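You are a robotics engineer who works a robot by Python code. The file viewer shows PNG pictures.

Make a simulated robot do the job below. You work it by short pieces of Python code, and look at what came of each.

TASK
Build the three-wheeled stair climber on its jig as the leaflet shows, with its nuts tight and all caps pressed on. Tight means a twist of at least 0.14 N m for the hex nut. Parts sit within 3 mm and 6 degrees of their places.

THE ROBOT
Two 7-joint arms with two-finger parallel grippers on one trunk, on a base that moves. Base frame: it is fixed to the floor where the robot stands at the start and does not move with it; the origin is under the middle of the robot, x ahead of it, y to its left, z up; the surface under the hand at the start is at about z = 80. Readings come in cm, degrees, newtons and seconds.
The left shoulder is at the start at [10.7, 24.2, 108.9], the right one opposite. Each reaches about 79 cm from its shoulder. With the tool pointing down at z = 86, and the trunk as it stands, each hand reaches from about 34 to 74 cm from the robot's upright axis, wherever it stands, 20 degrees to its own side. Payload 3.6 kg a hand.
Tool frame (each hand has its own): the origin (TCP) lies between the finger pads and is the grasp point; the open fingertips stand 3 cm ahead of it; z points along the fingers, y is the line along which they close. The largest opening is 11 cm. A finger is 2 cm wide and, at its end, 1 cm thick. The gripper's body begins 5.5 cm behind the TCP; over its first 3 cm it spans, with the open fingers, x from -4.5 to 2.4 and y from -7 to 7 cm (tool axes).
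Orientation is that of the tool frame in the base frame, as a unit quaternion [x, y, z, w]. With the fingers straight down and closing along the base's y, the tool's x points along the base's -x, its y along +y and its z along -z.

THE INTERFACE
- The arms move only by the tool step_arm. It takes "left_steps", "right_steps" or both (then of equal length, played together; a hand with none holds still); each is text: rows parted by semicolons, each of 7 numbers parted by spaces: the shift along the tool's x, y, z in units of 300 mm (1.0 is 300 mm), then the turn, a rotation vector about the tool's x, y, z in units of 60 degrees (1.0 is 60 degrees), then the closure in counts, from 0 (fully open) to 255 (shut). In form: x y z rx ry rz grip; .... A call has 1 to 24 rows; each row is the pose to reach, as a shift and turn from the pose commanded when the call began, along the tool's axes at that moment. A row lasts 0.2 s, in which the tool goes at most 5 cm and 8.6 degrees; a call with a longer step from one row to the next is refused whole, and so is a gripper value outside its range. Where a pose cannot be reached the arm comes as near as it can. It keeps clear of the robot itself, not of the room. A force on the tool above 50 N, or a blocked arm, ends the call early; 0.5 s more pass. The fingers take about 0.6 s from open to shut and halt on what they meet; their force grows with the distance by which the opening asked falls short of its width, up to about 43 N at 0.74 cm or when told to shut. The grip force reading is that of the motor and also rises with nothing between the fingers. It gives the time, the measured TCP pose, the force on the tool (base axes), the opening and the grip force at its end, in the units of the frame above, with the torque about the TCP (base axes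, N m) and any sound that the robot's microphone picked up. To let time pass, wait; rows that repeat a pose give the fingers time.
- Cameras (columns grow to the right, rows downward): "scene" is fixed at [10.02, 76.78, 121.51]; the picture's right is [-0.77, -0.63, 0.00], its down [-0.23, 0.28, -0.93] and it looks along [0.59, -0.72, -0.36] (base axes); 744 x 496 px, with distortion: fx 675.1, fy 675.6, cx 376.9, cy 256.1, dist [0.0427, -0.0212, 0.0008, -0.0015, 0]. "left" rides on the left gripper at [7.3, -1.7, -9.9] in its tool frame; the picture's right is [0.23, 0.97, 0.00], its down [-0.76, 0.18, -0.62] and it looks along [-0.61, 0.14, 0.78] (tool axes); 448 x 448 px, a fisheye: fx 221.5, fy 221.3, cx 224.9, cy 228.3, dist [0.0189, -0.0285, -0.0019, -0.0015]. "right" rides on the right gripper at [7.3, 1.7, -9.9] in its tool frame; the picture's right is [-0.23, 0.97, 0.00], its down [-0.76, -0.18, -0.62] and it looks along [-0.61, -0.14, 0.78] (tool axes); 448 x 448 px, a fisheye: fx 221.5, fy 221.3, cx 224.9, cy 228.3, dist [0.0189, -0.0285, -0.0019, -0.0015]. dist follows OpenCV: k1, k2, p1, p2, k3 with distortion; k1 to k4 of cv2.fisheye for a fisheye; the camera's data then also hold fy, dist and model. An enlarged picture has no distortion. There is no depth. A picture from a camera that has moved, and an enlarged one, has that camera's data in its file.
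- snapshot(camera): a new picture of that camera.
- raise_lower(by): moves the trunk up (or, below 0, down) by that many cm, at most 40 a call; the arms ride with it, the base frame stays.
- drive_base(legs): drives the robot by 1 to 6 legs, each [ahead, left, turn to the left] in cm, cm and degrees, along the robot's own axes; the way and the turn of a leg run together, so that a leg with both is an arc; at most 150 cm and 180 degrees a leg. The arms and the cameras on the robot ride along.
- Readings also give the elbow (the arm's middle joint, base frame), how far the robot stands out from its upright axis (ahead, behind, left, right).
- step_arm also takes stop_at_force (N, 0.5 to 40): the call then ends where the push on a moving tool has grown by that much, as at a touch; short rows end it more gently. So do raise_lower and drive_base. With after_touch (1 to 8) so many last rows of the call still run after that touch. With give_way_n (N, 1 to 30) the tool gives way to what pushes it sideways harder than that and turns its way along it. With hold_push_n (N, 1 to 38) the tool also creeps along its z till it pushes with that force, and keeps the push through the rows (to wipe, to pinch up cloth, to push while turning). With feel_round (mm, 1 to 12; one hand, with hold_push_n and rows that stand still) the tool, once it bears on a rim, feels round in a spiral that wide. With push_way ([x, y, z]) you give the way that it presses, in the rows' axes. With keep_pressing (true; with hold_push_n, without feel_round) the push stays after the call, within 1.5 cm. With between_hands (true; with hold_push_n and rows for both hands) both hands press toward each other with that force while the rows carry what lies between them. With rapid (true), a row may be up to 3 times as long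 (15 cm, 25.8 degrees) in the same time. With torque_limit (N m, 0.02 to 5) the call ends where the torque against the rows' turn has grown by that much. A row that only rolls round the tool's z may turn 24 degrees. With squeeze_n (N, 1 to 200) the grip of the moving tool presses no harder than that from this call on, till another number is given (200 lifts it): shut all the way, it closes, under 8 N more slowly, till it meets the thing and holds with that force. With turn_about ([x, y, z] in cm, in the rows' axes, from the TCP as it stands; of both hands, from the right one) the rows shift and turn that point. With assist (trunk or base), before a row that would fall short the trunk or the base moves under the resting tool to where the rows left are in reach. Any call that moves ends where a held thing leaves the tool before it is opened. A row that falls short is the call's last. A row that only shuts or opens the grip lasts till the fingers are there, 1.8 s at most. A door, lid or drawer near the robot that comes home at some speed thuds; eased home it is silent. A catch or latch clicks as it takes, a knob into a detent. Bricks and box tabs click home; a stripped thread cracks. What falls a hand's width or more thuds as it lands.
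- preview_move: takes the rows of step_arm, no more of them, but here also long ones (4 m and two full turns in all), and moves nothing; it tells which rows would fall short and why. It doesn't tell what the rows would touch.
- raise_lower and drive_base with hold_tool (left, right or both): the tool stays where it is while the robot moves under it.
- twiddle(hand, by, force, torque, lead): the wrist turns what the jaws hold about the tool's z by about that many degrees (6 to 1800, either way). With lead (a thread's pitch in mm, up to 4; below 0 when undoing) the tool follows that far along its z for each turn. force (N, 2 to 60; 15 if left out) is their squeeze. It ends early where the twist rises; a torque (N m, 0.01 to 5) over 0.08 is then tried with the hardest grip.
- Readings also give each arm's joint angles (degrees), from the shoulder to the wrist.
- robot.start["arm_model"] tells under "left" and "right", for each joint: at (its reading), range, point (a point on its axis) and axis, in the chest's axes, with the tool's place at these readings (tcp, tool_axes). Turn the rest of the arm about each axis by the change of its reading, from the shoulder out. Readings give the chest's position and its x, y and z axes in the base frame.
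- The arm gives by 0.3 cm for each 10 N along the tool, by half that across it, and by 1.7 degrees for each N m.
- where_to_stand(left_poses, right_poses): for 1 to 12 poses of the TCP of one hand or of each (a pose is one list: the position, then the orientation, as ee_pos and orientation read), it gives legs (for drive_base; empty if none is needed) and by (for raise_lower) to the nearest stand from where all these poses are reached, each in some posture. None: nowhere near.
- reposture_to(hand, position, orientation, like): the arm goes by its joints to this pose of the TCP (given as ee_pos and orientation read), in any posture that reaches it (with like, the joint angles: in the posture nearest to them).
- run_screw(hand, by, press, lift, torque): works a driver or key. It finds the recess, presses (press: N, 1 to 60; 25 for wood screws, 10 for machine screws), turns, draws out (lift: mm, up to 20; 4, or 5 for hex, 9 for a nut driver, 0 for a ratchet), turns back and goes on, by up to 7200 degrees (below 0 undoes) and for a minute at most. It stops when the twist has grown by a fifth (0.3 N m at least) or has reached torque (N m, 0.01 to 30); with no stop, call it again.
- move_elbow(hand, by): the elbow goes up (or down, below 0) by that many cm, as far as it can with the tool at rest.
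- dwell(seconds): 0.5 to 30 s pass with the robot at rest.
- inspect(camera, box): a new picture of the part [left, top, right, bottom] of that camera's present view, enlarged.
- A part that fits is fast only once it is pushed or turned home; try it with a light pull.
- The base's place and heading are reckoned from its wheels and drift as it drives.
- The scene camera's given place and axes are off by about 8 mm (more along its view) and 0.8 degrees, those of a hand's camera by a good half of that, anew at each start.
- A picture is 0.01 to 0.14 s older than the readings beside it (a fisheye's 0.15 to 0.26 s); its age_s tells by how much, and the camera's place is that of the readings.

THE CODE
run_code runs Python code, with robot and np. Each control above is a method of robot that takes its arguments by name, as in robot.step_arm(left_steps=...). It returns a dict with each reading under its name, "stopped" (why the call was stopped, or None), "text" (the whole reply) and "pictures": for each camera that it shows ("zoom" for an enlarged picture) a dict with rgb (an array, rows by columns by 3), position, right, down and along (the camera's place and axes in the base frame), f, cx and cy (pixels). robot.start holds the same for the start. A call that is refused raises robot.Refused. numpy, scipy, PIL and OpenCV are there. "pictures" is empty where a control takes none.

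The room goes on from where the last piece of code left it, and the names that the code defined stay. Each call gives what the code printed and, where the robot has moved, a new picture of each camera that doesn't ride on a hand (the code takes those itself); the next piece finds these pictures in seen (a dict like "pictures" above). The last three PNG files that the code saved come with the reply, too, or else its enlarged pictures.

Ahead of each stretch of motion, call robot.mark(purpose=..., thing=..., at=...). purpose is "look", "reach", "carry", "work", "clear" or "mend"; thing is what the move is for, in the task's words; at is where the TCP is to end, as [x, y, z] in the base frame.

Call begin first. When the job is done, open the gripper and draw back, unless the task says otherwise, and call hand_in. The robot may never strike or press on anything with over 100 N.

Request:
begin()

```text
The code runs in /workdir/runs/start0.
time_s: 0.0
left_ee_pos: [47.51, 15.75, 110.94]
left_orientation: [-0.001, 1.0, 0.0, -0.001]
left_force: [-0.8, -0.5, 0.2]
left_torque: [0.0, 0.02, 0.01]
left_opening: 11.0
left_grip_force: 0.0
left_joint angles: [140.3, 35.6, -98.7, 99.3, 162.6, -121.2, 105.2]
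left_elbow: [32.69, 40.0, 124.37]
right_ee_pos: [40.88, -19.38, 114.98]
right_orientation: [0.0, 1.0, 0.0, 0.0]
right_force: [0.3, -0.6, -0.4]
right_torque: [-0.01, -0.03, -0.07]
right_opening: 11.0
right_grip_force: 0.1
right_joint angles: [142.5, 45.0, -88.2, 109.4, -104.8, 136.3, -160.8]
right_elbow: [29.31, -44.42, 124.41]
trunk travel left (down, up): [-20.7, 55.6]
robot x, y, heading: [0.05, -0.11, -0.0]
stands out: [53.2, 27.0, 46.7, 50.5]
chest position: [8.85, -0.05, 109.4]
chest axes: [[0.9699, 0.0, -0.2436], [0.0, 1.0, 0.0], [0.2436, 0.0, 0.9699]]
at 0 s; pictures: scene
```

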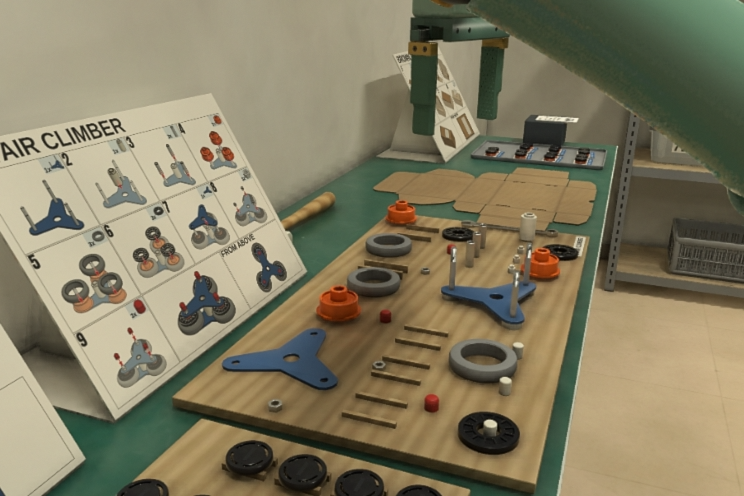

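```python
from PIL import Image
import cv2
print(robot.start.keys())
print(robot.start['arm_model'])
def save(p,name):
    Image.fromarray(p['rgb']).save(name)
for c in ['left','right']:
    r=robot.snapshot(camera=c)
    p=r['pictures'][c]
    print({k:v for k,v in p.items() if k!='rgb'})
    Image.fromarray(p['rgb']).resize((896,896),Image.LANCZOS).save(c+'.png')
r=robot.inspect(camera='scene',box=[0,90,310,420])
p=r['pictures']['zoom'];print({k:v for k,v in p.items() if k!='rgb'},p['rgb'].shape)
save(p,'leaf.png')
```

```text
dict_keys(['stopped', 'text', 'time_s', 'left_ee_pos', 'left_orientation', 'left_force', 'left_torque', 'left_opening', 'left_grip_force', 'left_joint angles', 'left_elbow', 'right_ee_pos', 'right_orientation', 'right_force', 'right_torque', 'right_opening', 'right_grip_force', 'right_joint angles', 'right_elbow', 'trunk travel left (down, up)', 'robot x, y, heading', 'stands out', 'chest position', 'chest axes', 'pictures', 'arm_model'])
{'left': {'at': [140.34, 35.6, -98.7, 99.27, 162.6, -121.2, 105.25], 'range': [[-66.0, 170.0], [-23.0, 147.0], [-147.0, 147.0], [2.0, 144.0], [-164.0, 164.0], [-164.0, 164.0], [-172.0, 172.0]], 'point': [[1.93, 17.37, 0.01], [1.93, 24.17, 0.01], [6.78, 29.62, 5.88], [19.52, 39.99, 20.56], [24.86, 33.11, 24.75], [32.57, 15.74, 29.48], [33.91, 15.74, 24.14]], 'axis': [[0.0, -1.0, 0.0], [-0.7702, 0.0, 0.6378], [-0.5186, -0.5821, -0.6263], [0.7052, 0.123, -0.6983], [-0.3936, 0.8871, -0.2413], [-0.9323, 0.2269, 0.2818], [-0.2433, 0.0, 0.9699]], 'slides': [False, False, False, False, False, False, False], 'tcp': [37.2, 15.74, 11.05], 'tool_axes': [[-0.9699, -0.001, -0.2433], [-0.001, 1.0, -0.0002], [0.2433, 0.0, -0.9699]]}, 'right': {'at': [142.49, 45.0, -88.19, 109.44, -104.75, 136.26, -160.76], 'range': [[-66.0, 170.0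], [-23.0, 147.0], [-147.0, 147.0], [2.0, 144.0], [-164.0, 164.0], [-164.0, 164.0], [-172.0, 172.0]], 'point': [[1.93, -17.37, 0.01], [1.93, -24.17, 0.01], [5.95, -30.79, 5.27], [16.53, -44.17, 19.22], [20.3, -37.12, 24.64], [24.98, -19.46, 31.7], [26.31, -19.46, 26.37]], 'axis': [[0.0, -1.0, 0.0], [0.7937, 0.0, -0.6084], [0.4302, -0.7071, 0.5612], [-0.8069, -0.0224, 0.5903], [0.2386, 0.9018, 0.3603], [-0.1552, 0.8174, -0.5548], [0.2434, -0.0002, -0.9699]], 'slides': [False, False, False, False, False, False, False], 'tcp': [29.6, -19.46, 13.27], 'tool_axes': [[-0.9699, -0.0004, -0.2435], [-0.0003, 1.0, -0.0003], [0.2434, -0.0002, -0.9699]]}}
{'position': array([ 40.3 ,  13.95, 120.83]), 'right': array([-0.228 ,  0.9736, -0.0011]), 'down': array([0.7624, 0.1792, 0.6218]), 'along': array([ 0.6057,  0.1409, -0.7832]), 'f': 221.5, 'cx': 224.9, 'cy': 228.3, 'fy': 221.3, 'dist': array([ 0.0189, -0.0285, -0.0019, -0.0015]), 'model': 'fisheye', 'age_s': 0.203}
{'position': array([ 33.39, -17.71, 124.83]), 'right': array([ 2.257e-01,  9.742e-01, -3.000e-04]), 'down': array([ 0.7622, -0.1763,  0.6228]), 'along': array([ 0.6067, -0.1408, -0.7823]), 'f': 221.5, 'cx': 224.9, 'cy': 228.3, 'fy': 221.3, 'dist': array([ 0.0189, -0.0285, -0.0019, -0.0015]), 'model': 'fisheye', 'age_s': 0.216}
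{'position': array([ 10.02,  76.78, 121.51]), 'right': array([-0.7744, -0.6326,  0.    ]), 'down': array([-0.2262,  0.2769, -0.9339]), 'along': array([ 0.5908, -0.7233, -0.3576]), 'f': 1027.6, 'cx': 578.3, 'cy': 251.9, 'age_s': 0.123} (500, 744, 3)
at 0 s; pictures: left.png, right.png, leaf.png
```

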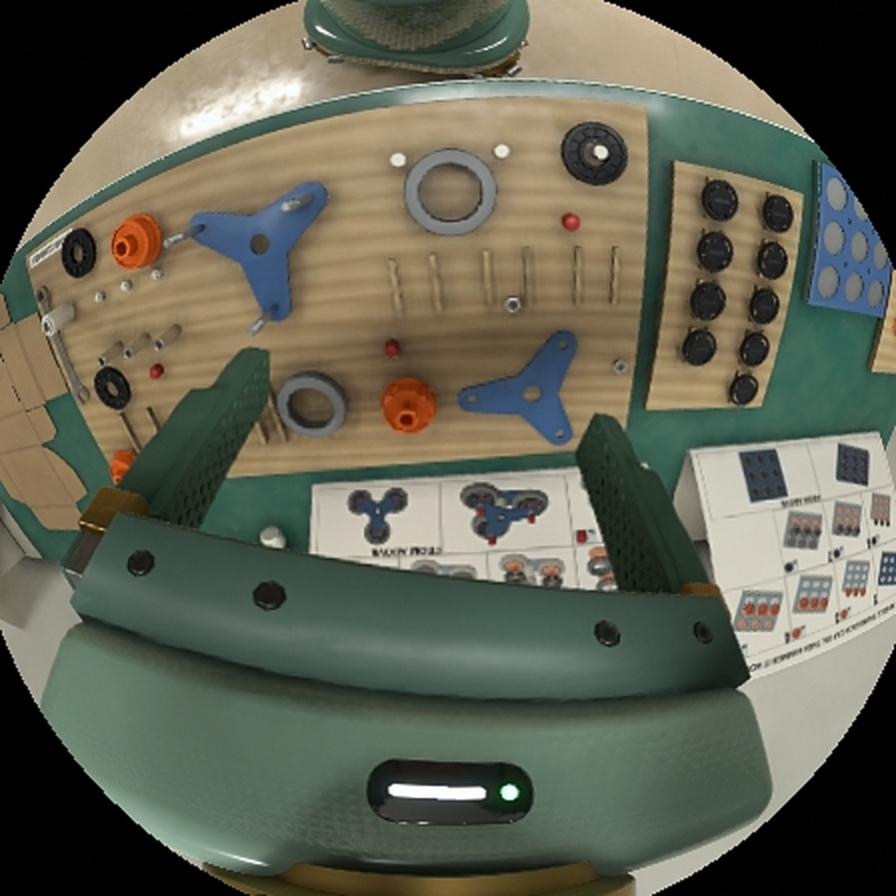

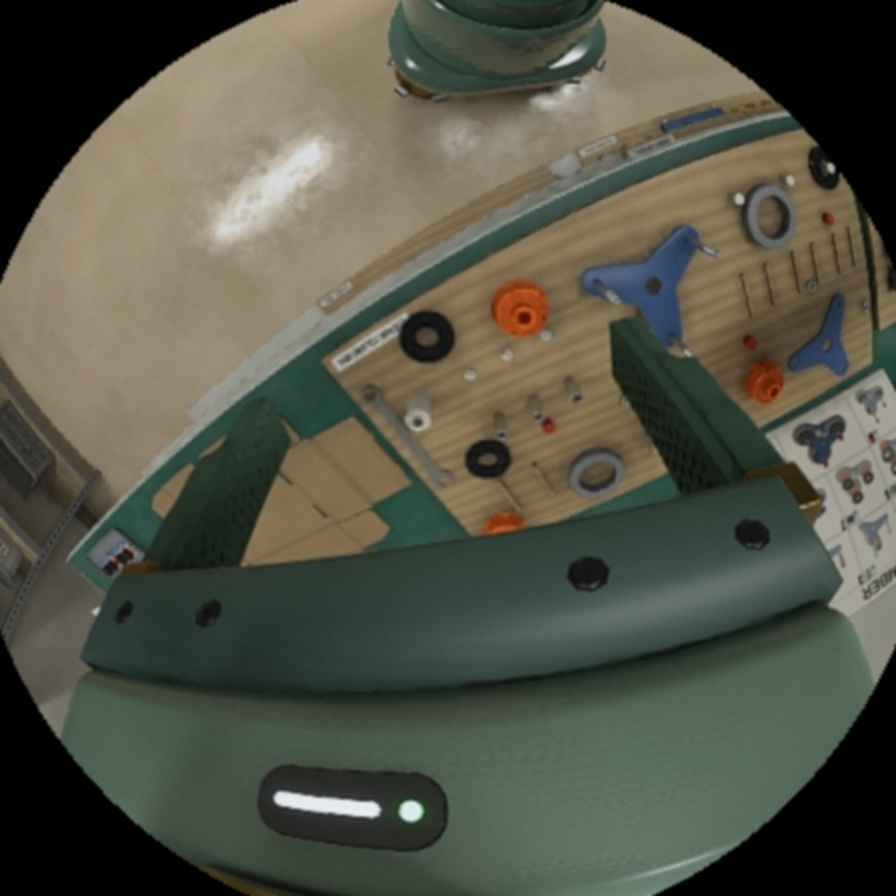

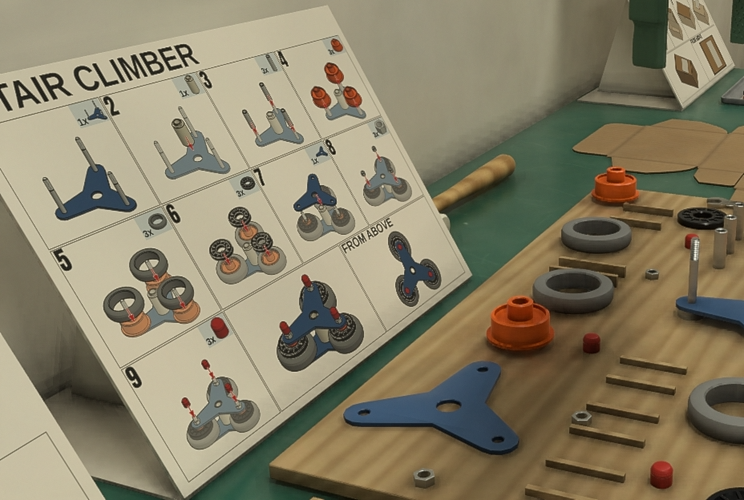

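```python
def zoom(cam,box,name):
    r=robot.inspect(camera=cam,box=box)
    p=r['pictures']['zoom']
    save(p,name)
    return p
z1=zoom('scene',[0,140,130,250],'a.png')
z2=zoom('scene',[120,105,250,205],'b.png')
z3=zoom('scene',[35,220,165,320],'c.png')
```

```text
at 0 s; pictures: a.png, b.png, c.png
```

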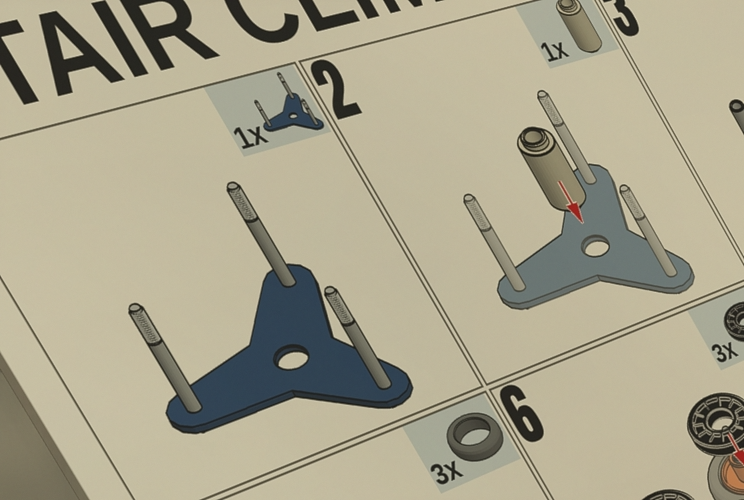

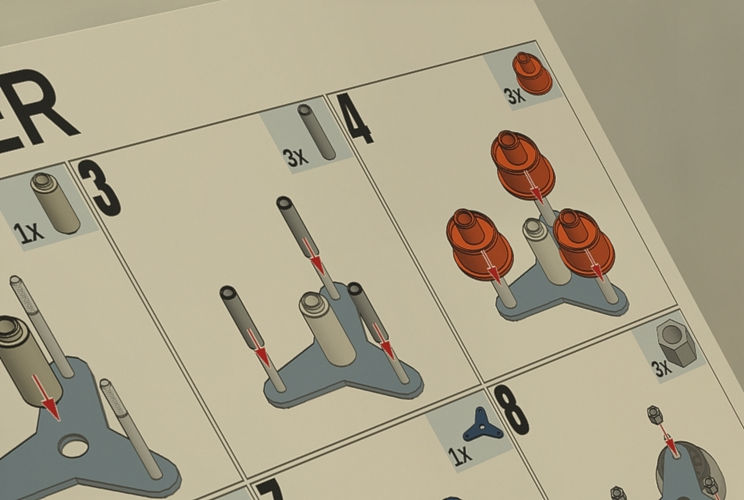

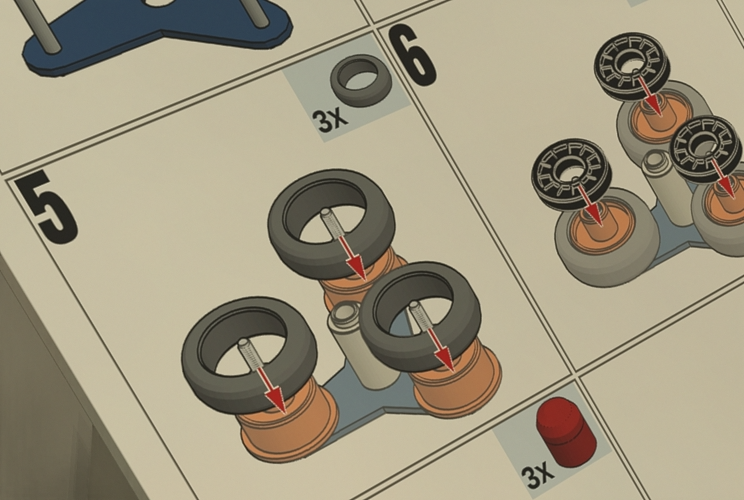

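```python
z1=zoom('scene',[160,165,285,255],'a.png')
z2=zoom('scene',[160,235,300,345],'b.png')
z3=zoom('scene',[70,290,200,400],'c.png')
```

```text
at 0 s; pictures: a.png, b.png, c.png
```

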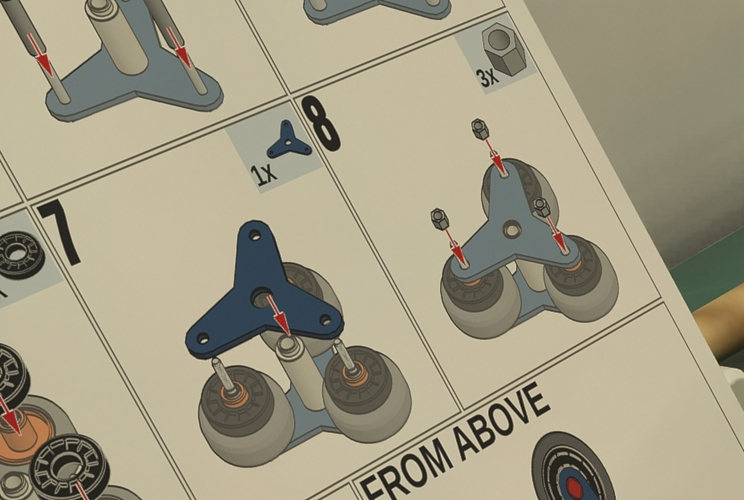

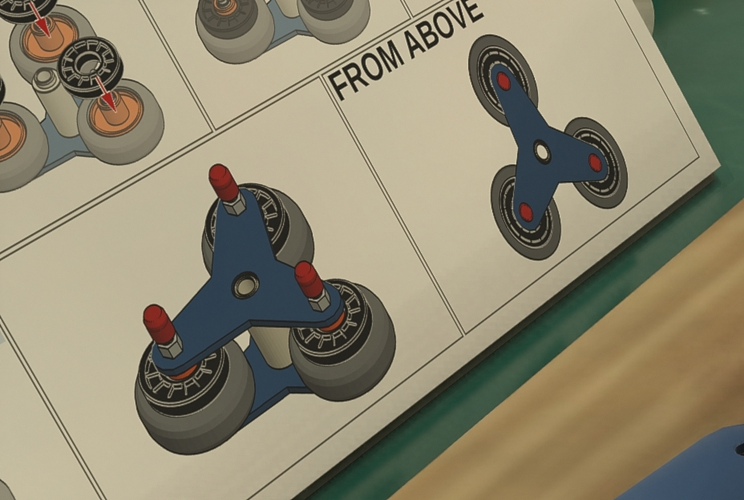

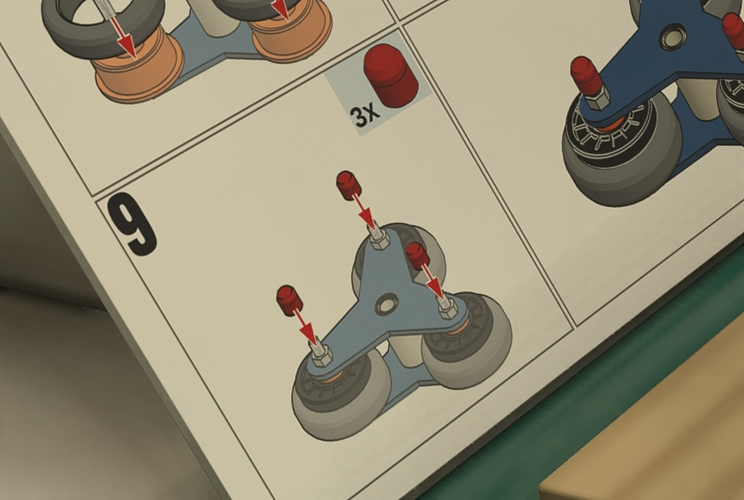

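```python
z1=zoom('scene',[430,190,600,335],'a.png')
z2=zoom('scene',[310,190,470,330],'b.png')
z3=zoom('scene',[350,320,540,470],'c.png')
```

```text
at 0 s; pictures: a.png, b.png, c.png
```

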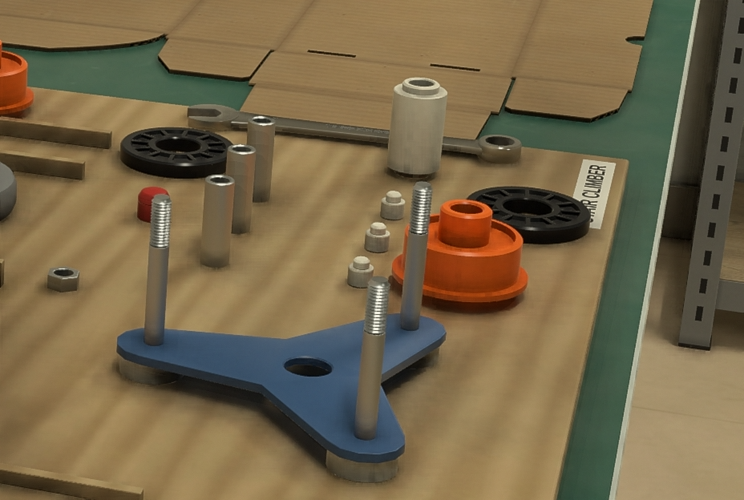

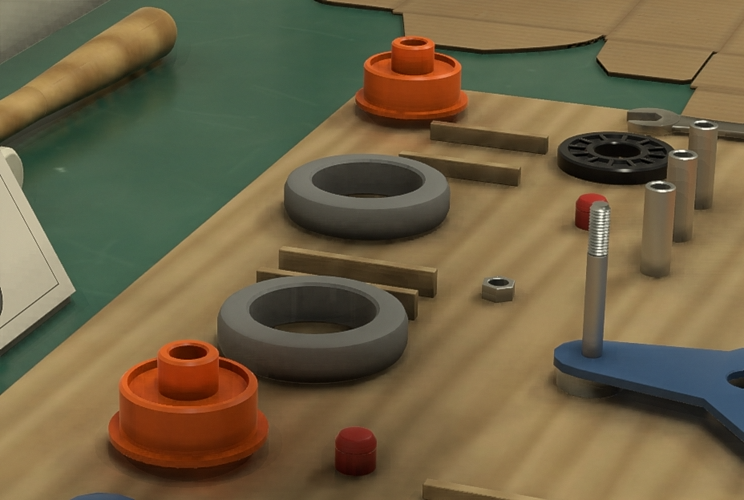

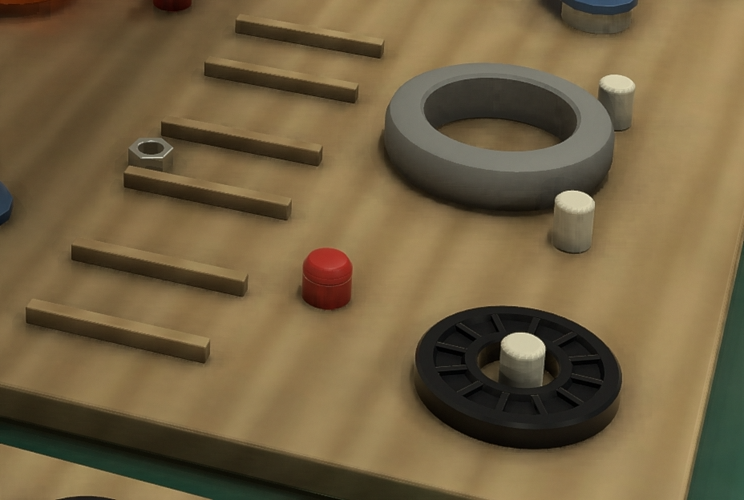

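```python
z1=zoom('left',[10,80,180,240],'a.png')
z2=zoom('left',[170,45,330,150],'b.png')
z3=zoom('left',[130,130,330,240],'c.png')
for z in (z1,z2,z3): print({k:v for k,v in z.items() if k!='rgb'},z['rgb'].shape)
```

```text
{'position': array([ 40.3 ,  13.95, 120.83]), 'right': array([-0.228 ,  0.9736, -0.0011]), 'down': array([0.7624, 0.1792, 0.6218]), 'along': array([ 0.6057,  0.1409, -0.7832]), 'f': 201.2, 'cx': 431.4, 'cy': 431.4, 'age_s': 0.203} (448, 448, 3)
{'position': array([ 40.3 ,  13.95, 120.83]), 'right': array([-0.228 ,  0.9736, -0.0011]), 'down': array([0.7624, 0.1792, 0.6218]), 'along': array([ 0.6057,  0.1409, -0.7832]), 'f': 425.2, 'cx': 143.4, 'cy': 568.2, 'age_s': 0.203} (448, 448, 3)
{'position': array([ 40.3 ,  13.95, 120.83]), 'right': array([-0.228 ,  0.9736, -0.0011]), 'down': array([0.7624, 0.1792, 0.6218]), 'along': array([ 0.6057,  0.1409, -0.7832]), 'f': 429.3, 'cx': 210.5, 'cy': 322.6, 'age_s': 0.203} (448, 448, 3)
at 0 s; pictures: a.png, b.png, c.png
```

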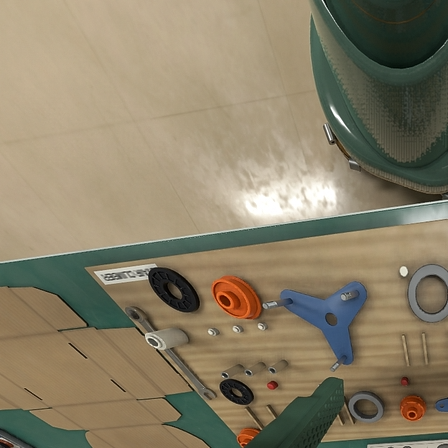

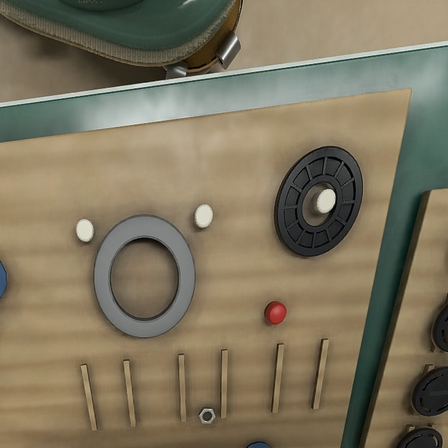

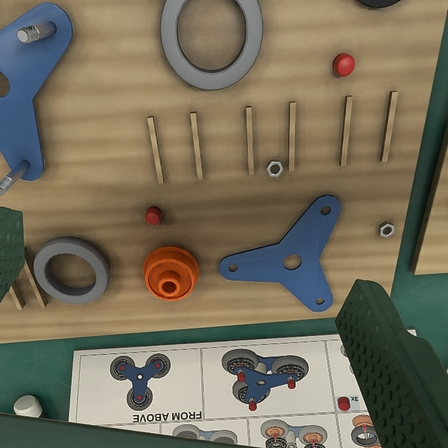

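```python
z1=zoom('right',[165,135,300,270],'a.png')
z2=zoom('right',[270,100,380,210],'b.png')
z3=zoom('right',[220,170,340,280],'c.png')
for z in (z1,z2,z3): print({k:v for k,v in z.items() if k!='rgb'},z['rgb'].shape)
```

```text
{'position': array([ 33.39, -17.71, 124.83]), 'right': array([ 2.257e-01,  9.742e-01, -3.000e-04]), 'down': array([ 0.7622, -0.1763,  0.6228]), 'along': array([ 0.6067, -0.1408, -0.7823]), 'f': 668.5, 'cx': 196.9, 'cy': 313.6, 'age_s': 0.216} (448, 448, 3)
{'position': array([ 33.39, -17.71, 124.83]), 'right': array([ 2.257e-01,  9.742e-01, -3.000e-04]), 'down': array([ 0.7622, -0.1763,  0.6228]), 'along': array([ 0.6067, -0.1408, -0.7823]), 'f': 564.6, 'cx': -116.9, 'cy': 481.3, 'age_s': 0.216} (448, 448, 3)
{'position': array([ 33.39, -17.71, 124.83]), 'right': array([ 2.257e-01,  9.742e-01, -3.000e-04]), 'down': array([ 0.7622, -0.1763,  0.6228]), 'along': array([ 0.6067, -0.1408, -0.7823]), 'f': 736.6, 'cx': 16.5, 'cy': 236.8, 'age_s': 0.216} (448, 448, 3)
at 0 s; pictures: a.png, b.png, c.png
```

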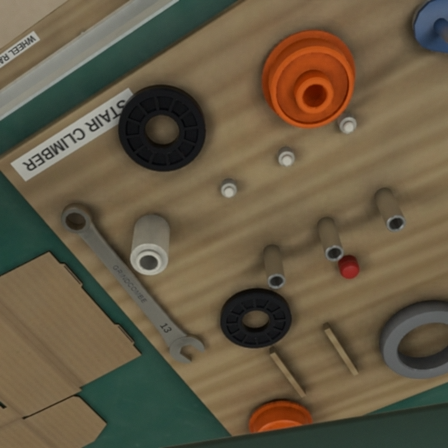

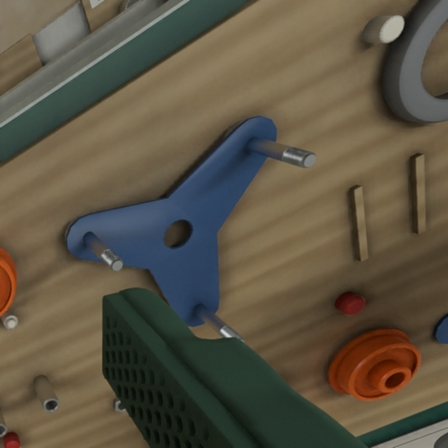

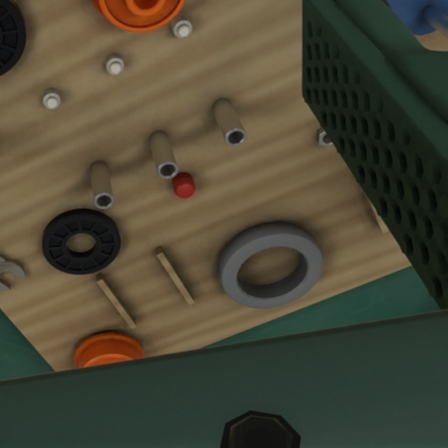

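```python
import numpy as np, cv2, pickle
from scipy.spatial.transform import Rotation as Rot
from scipy.optimize import least_squares
from PIL import Image, ImageDraw
np.set_printoptions(precision=3,suppress=True,linewidth=160)
def Rc(p):
    R=np.array([p['right'],p['down'],p['along']],float)
    U,_,Vt=np.linalg.svd(R); return U@Vt
def proj(p,X):
    X=np.atleast_2d(np.array(X,float)); c=(X-np.array(p['position']))@Rc(p).T
    fy=p.get('fy',p['f'])
    if p.get('model')=='fisheye':
        r=np.hypot(c[:,0],c[:,1])+1e-12; th=np.arctan2(r,c[:,2]); k=p['dist']
        td=th*(1+k[0]*th**2+k[1]*th**4+k[2]*th**6+k[3]*th**8)
        return np.c_[p['cx']+p['f']*td*c[:,0]/r,p['cy']+fy*td*c[:,1]/r]
    x=c[:,0]/c[:,2];y=c[:,1]/c[:,2]
    if 'dist' in p and p['dist'] is not None:
        k=p['dist'];r2=x*x+y*y;g=1+k[0]*r2+k[1]*r2**2+k[4]*r2**3
        x,y=x*g+2*k[2]*x*y+k[3]*(r2+2*x*x),y*g+k[2]*(r2+2*y*y)+2*k[3]*x*y
    return np.c_[p['cx']+p['f']*x,p['cy']+fy*y]
def ray(p,u,v):
    fy=p.get('fy',p['f'])
    x=(u-p['cx'])/p['f'];y=(v-p['cy'])/fy
    if p.get('model')=='fisheye':
        td=np.hypot(x,y);th=td;k=p['dist']
        for _ in range(30): th=td/(1+k[0]*th**2+k[1]*th**4+k[2]*th**6+k[3]*th**8)
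        d=np.array([np.sin(th)*x/td,np.sin(th)*y/td,np.cos(th)])
    elif 'dist' in p:
        K=np.array([[p['f'],0,p['cx']],[0,fy,p['cy']],[0,0,1]])
        q=cv2.undistortPoints(np.array([[[u,v]]],float),K,np.array(p['dist'],float))[0,0]; d=np.array([q[0],q[1],1])
    else: d=np.array([x,y,1.])
    d=Rc(p).T@d
    return np.array(p['position'],float),d/np.linalg.norm(d)
def onz(p,u,v,z):
    o,d=ray(p,u,v); return o+d*(z-o[2])/d[2]
def tri(obs):
    A=np.zeros((3,3));b=np.zeros(3);rs=[ray(*o) for o in obs]
    for o,d in rs:
        M=np.eye(3)-np.outer(d,d);A+=M;b+=M@o
    X=np.linalg.solve(A,b)
    return X,[round(float(np.linalg.norm(np.cross(X-o,d))),2) for o,d in rs]
def zm(cam,box):
    return robot.inspect(camera=cam,box=[int(round(b)) for b in box])['pictures']['zoom']
def snap(cam): return robot.snapshot(camera=cam)['pictures'][cam]
def ortho(pics,z,xr,yr,res=0.05):
    # image up = +x, image left = +y
    xs=np.arange(xr[1],xr[0],-res);ys=np.arange(yr[1],yr[0],-res)
    YY,XX=np.meshgrid(ys,xs);P=np.c_[XX.ravel(),YY.ravel(),np.full(XX.size,z)]
    out=np.zeros(XX.shape+(3,),np.uint8);best=np.full(XX.shape,-1.)
    for p in pics:
        uv=proj(p,P).astype(np.float32);u=uv[:,0].reshape(XX.shape);v=uv[:,1].reshape(XX.shape)
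        h,w=p['rgb'].shape[:2]
        m=np.minimum(np.minimum(u,w-1-u),np.minimum(v,h-1-v))
        sc=np.where(m>0,p['f']+m*0.01,-2)
        im=cv2.remap(p['rgb'],u,v,cv2.INTER_CUBIC)
        s=sc>best;out[s]=im[s];best[s]=sc[s]
    return out
def grid(im,xr,yr,res,step=5):
    I=Image.fromarray(im);d=ImageDraw.Draw(I,'RGBA')
    for x in np.arange(np.ceil(xr[0]/step)*step,xr[1],step):
        v=(xr[1]-x)/res;d.line([(0,v),(I.width,v)],fill=(0,255,255,70));d.text((2,v),'%g'%x,fill=(255,255,0,255))
    for y in np.arange(np.ceil(yr[0]/step)*step,yr[1],step):
        u=(yr[1]-y)/res;d.line([(u,0),(u,I.height)],fill=(0,255,255,70));d.text((u,2),'%g'%y,fill=(255,255,0,255))
    return I
L0=snap('left');R0=snap('right');S0=snap('scene')
Lz=[zm('left',[u,v,u+76,v+76]) for u in range(0,300,55) for v in range(35,220,55)]
Rz=[zm('right',[u,v,u+76,v+76]) for u in range(150,380,55) for v in range(50,230,55)]
xr=(28,76);yr=(-38,46)
grid(ortho(Lz+[L0],80,xr,yr,0.06),xr,yr,0.06).save('a.png')
grid(ortho(Rz+[R0],80,xr,yr,0.06),xr,yr,0.06).save('b.png')
Sz=[zm('scene',[u,v,u+124,v+83]) for u in range(160,520,90) for v in range(180,414,58)]
grid(ortho(Sz+[S0],80,xr,yr,0.06),xr,yr,0.06).save('c.png')
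```

```text
at 0 s; pictures: a.png, b.png, c.png
```

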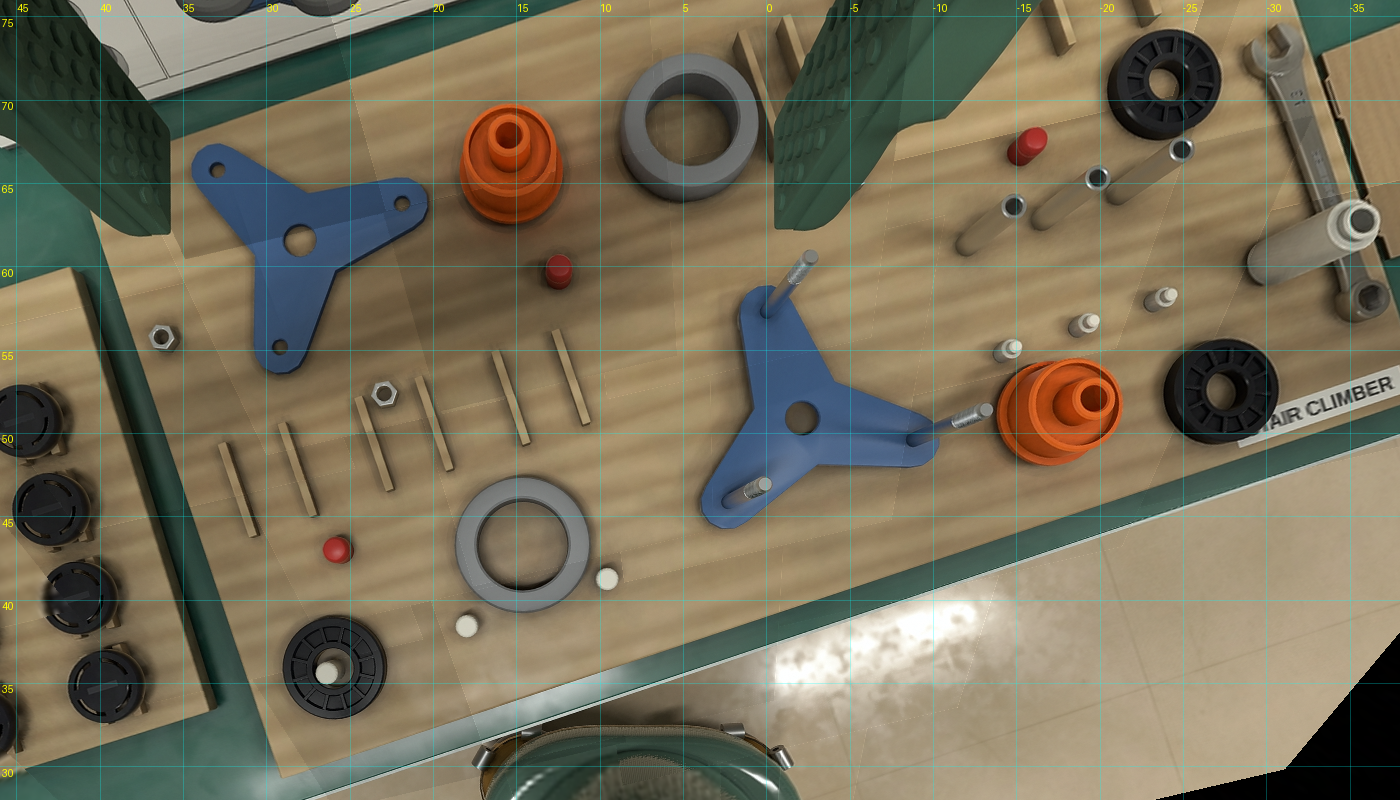

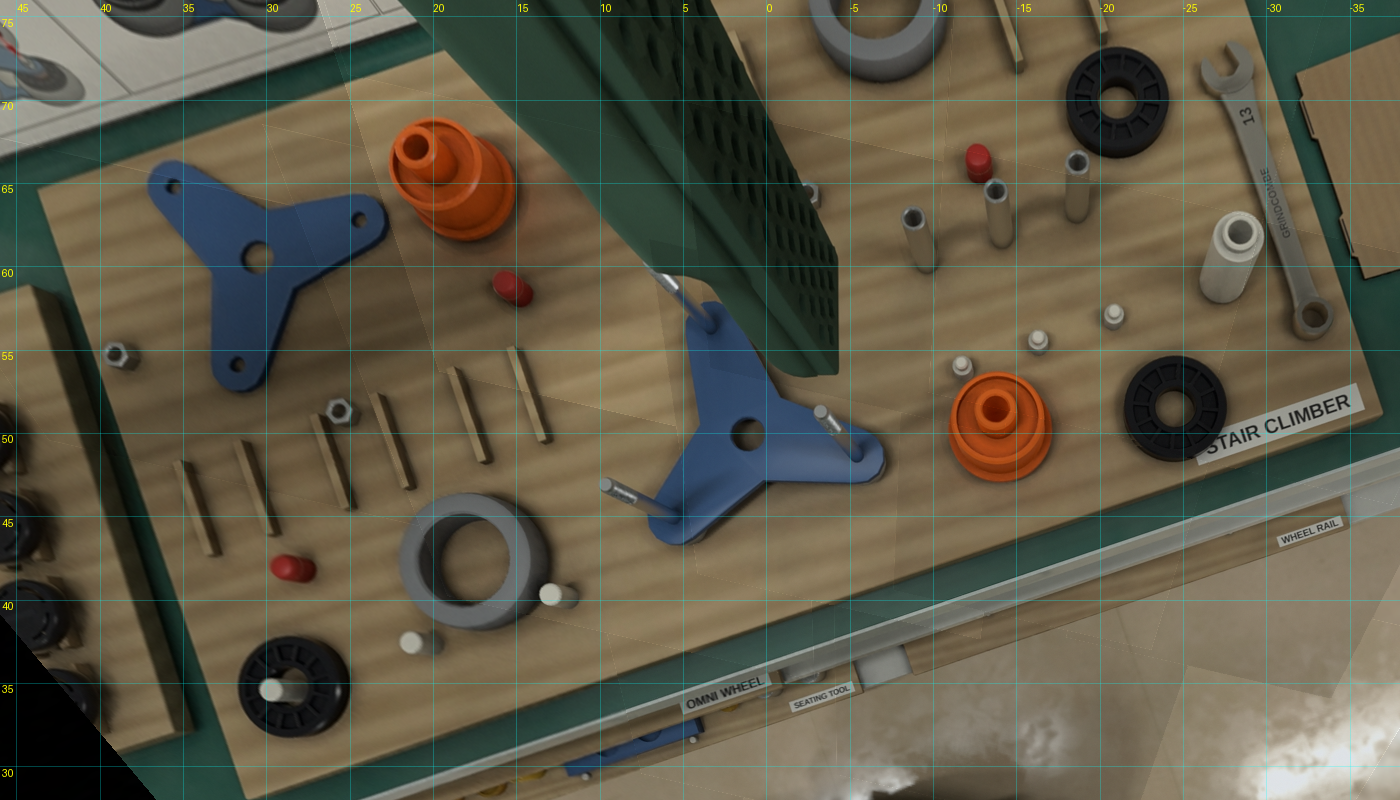

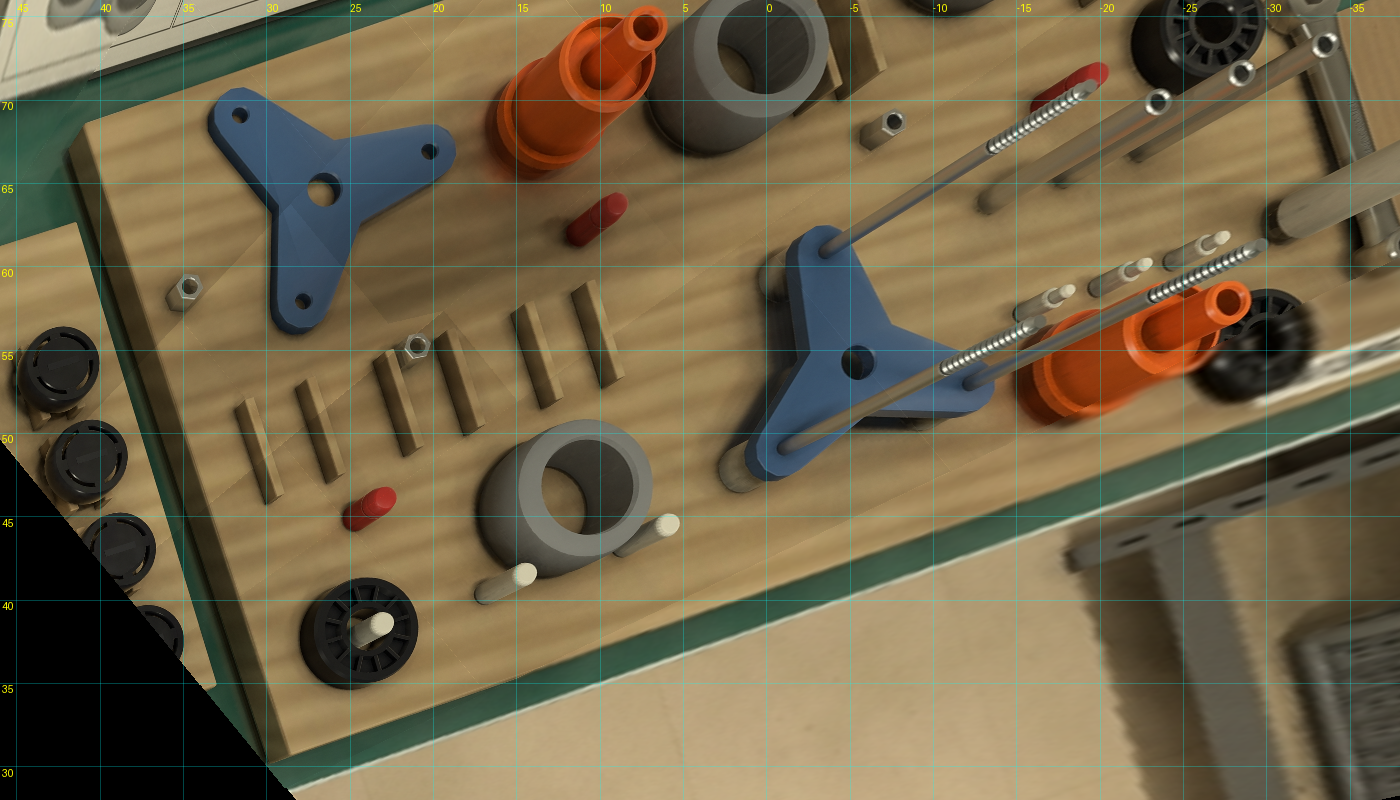

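```python
def op(u,v,z=80,xr=(28,76),yr=(-38,46),res=0.06): return np.array([xr[1]-v*res,yr[1]-u*res,z])
F={
'tp_c':dict(L=(300,240),R=(257,257),S=(324,188)),
'tp_1':dict(L=(217,170),R=(173,186),S=(239,114)),
'tp_2':dict(L=(402,204),R=(359,220),S=(430,151)),
'tp_3':dict(L=(279,347),R=(237,364),S=(303,301)),
'base_c':dict(L=(802,418),R=(748,434),S=(857,362)),
'tipA':dict(L=(810,257),S=(1090,87)),
'tipB':dict(L=(987,410),R=(820,411),S=(1260,246)),
'tipC':dict(L=(765,484),R=(606,485),S=(1035,323)),
'sl1':dict(L=(1014,206),R=(913,218),S=(1158,102)),
'sl2':dict(L=(1098,177),R=(996,190),S=(1241,73)),
'sl3':dict(L=(1182,149),R=(1078,163),S=(1325,44)),
'hub':dict(L=(1361,220),R=(1240,231)),
'rim1':dict(L=(509,133),R=(415,146),S=(646,26)),
'rim2':dict(L=(1094,398),R=(996,409),S=(1228,300)),
'nut1':dict(L=(162,337),R=(116,354),S=(189,286)),
'nut2':dict(L=(384,393),R=(339,411),S=(417,346)),
'peg1':dict(L=(326,673),R=(270,690),S=(382,623)),
'peg2':dict(L=(467,626),R=(411,642),S=(525,573)),
'peg3':dict(L=(607,579),R=(550,594),S=(668,524)),
'cornerFL':dict(L=(281,777),R=(246,799),S=(290,755)),
'tyre1':dict(L=(523,544),R=(457,562),S=(588,487)),
'blk2':dict(L=(1224,389),R=(1175,407)),
'blk3':dict(L=(1167,82),R=(1117,98)),
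'blk1':dict(L=(335,667),R=(289,686),S=(368,627)),
}
cams={'L':L0,'R':R0,'S':S0}
names=list(F)
def dirs(n,c):
    d=op(*F[n][c])-cams[c]['position'];return d/np.linalg.norm(d)
def res(x):
    r=[];cp={}
    for i,c in enumerate('LRS'):
        s=1 if c=='S' else 0.55
        t=x[6*i:6*i+3];w=x[6*i+3:6*i+6];cp[c]=(cams[c]['position']+t,Rot.from_rotvec(w))
        r+=list(t/(0.5*s))+list(w/np.radians(0.5*s))
    for j,n in enumerate(names):
        X=x[18+3*j:21+3*j]
        for c in F[n]:
            o,R=cp[c];d=R.apply(dirs(n,c));e=(X-o)/np.linalg.norm(X-o)
            r+=list(np.cross(d,e)/0.0008)
    return np.array(r)
x0=np.r_[np.zeros(18),np.concatenate([op(*F[n]['L']) for n in names])]
s=least_squares(res,x0);print(s.cost)
for i,c in enumerate('LRS'): print(c,s.x[6*i:6*i+3],np.degrees(s.x[6*i+3:6*i+6]))
P0={n:s.x[18+3*j:21+3*j] for j,n in enumerate(names)}
for n in names: print(n,P0[n])
```

```text
34.741483799887185
L [-0.645  0.515  0.303] [ 0.347 -0.047 -0.077]
R [ 0.627 -0.381 -0.056] [ 0.046 -0.043 -0.164]
S [ 0.058 -0.441 -0.817] [-0.6    0.608 -0.671]
tp_c [60.318 28.274 81.746]
tp_1 [64.415 33.104 81.744]
tp_2 [62.349 22.321 81.81 ]
tp_3 [54.111 29.476 81.745]
base_c [49.647 -0.416 82.713]
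tipA [55.514  1.696 89.147]
tipB [48.334 -6.566 89.134]
tipC [44.905  3.765 88.973]
sl1 [ 59.895 -10.323  85.583]
sl2 [ 61.376 -14.681  85.571]
sl3 [ 62.776 -18.991  85.6  ]
hub [ 58.649 -27.289  86.38 ]
rim1 [63.964 15.988 85.37 ]
rim2 [ 49.957 -14.626  85.365]
nut1 [54.637 36.183 81.962]
nut2 [51.32  23.323 82.015]
peg1 [35.31  26.417 82.873]
peg2 [37.964 18.468 82.893]
peg3 [40.598 10.601 82.962]
cornerFL [28.986 29.585 81.209]
tyre1 [42.464 15.369 83.318]
blk2 [ 51.334 -24.562  82.179]
blk3 [ 68.81  -21.29   82.309]
blk1 [35.574 26.154 82.086]
at 0 s; pictures: none, as the robot has not moved
```

```python
def mont(ims,name,cols=2):
    ims=[i if isinstance(i,Image.Image) else Image.fromarray(i['rgb'] if isinstance(i,dict) else i) for i in ims]
    w=max(i.width for i in ims);h=max(i.height for i in ims);rows=(len(ims)+cols-1)//cols
    M=Image.new('RGB',(w*cols,h*rows))
    for k,i in enumerate(ims): M.paste(i,((k%cols)*w,(k//cols)*h))
    M.save(name)
fl=[zm('left',[65,165,165,265]),zm('left',[265,200,365,300]),zm('right',[60,190,160,290]),zm('right',[285,150,385,250])]
mont([Image.fromarray(p['rgb']).resize((672,672),Image.LANCZOS) for p in fl],'a.png')
zs=[zm('scene',[490,200,580,260]),zm('scene',[440,250,560,330]),zm('scene',[300,275,390,335]),zm('scene',[215,320,345,420])]
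mont(zs,'b.png')
for n,uv,z in [('rim3',(413,42),85.37),('tyre3',(368,177),83.3),('tyre2',(312,301),83.3),('nut3',(498,283),82.0)]:
    pass
zb=zm('scene',[310,190,470,330])
def corr(c,p):
    i='LRS'.index(c);q=dict(p);R=Rot.from_rotvec(s.x[6*i+3:6*i+6]);q['position']=p['position']+s.x[6*i:6*i+3]
    for k in('right','down','along'): q[k]=R.apply(p[k])
    return q
zb=corr('S',zb)
for n,uv,z in [('rim3',(413,42),85.37),('tyre3',(368,177),83.3),('tyre2',(312,301),83.3),('nut3',(498,283),82.0),('rim1',(188,351),85.37),('redA',(355,435),82.7),('redB',(591,198),82.7)]:
    P0[n+'_s']=onz(zb,*uv,z);print(n,P0[n+'_s'])
Qd=[0,1,0,0]
print(robot.where_to_stand(left_poses=[[35.6,26.2,85]+Qd,[60,28,85]+Qd,[66,5,85]+Qd,[48,-6,90]+Qd],right_poses=[list(P0['rim3_s'])+Qd,list(P0['tyre3_s'][:2])+[85]+Qd,[45,4,90]+Qd])['text'])
```

```text
rim3 [ 81.691 -21.656  85.37 ]
tyre3 [74.112 -8.05  83.3  ]
tyre2 [66.605  5.415 83.3  ]
nut3 [63.78 -3.83 82.  ]
rim1 [63.909 16.004 85.37 ]
redA [58.315 13.2   82.7  ]
redB [ 65.55  -13.874  82.7  ]
legs: [[15.0, -22.5, 0.0], [0.0, 0.0, 30.0]]
by: -10.0
at 0 s; pictures: scene, a.png, b.png
```

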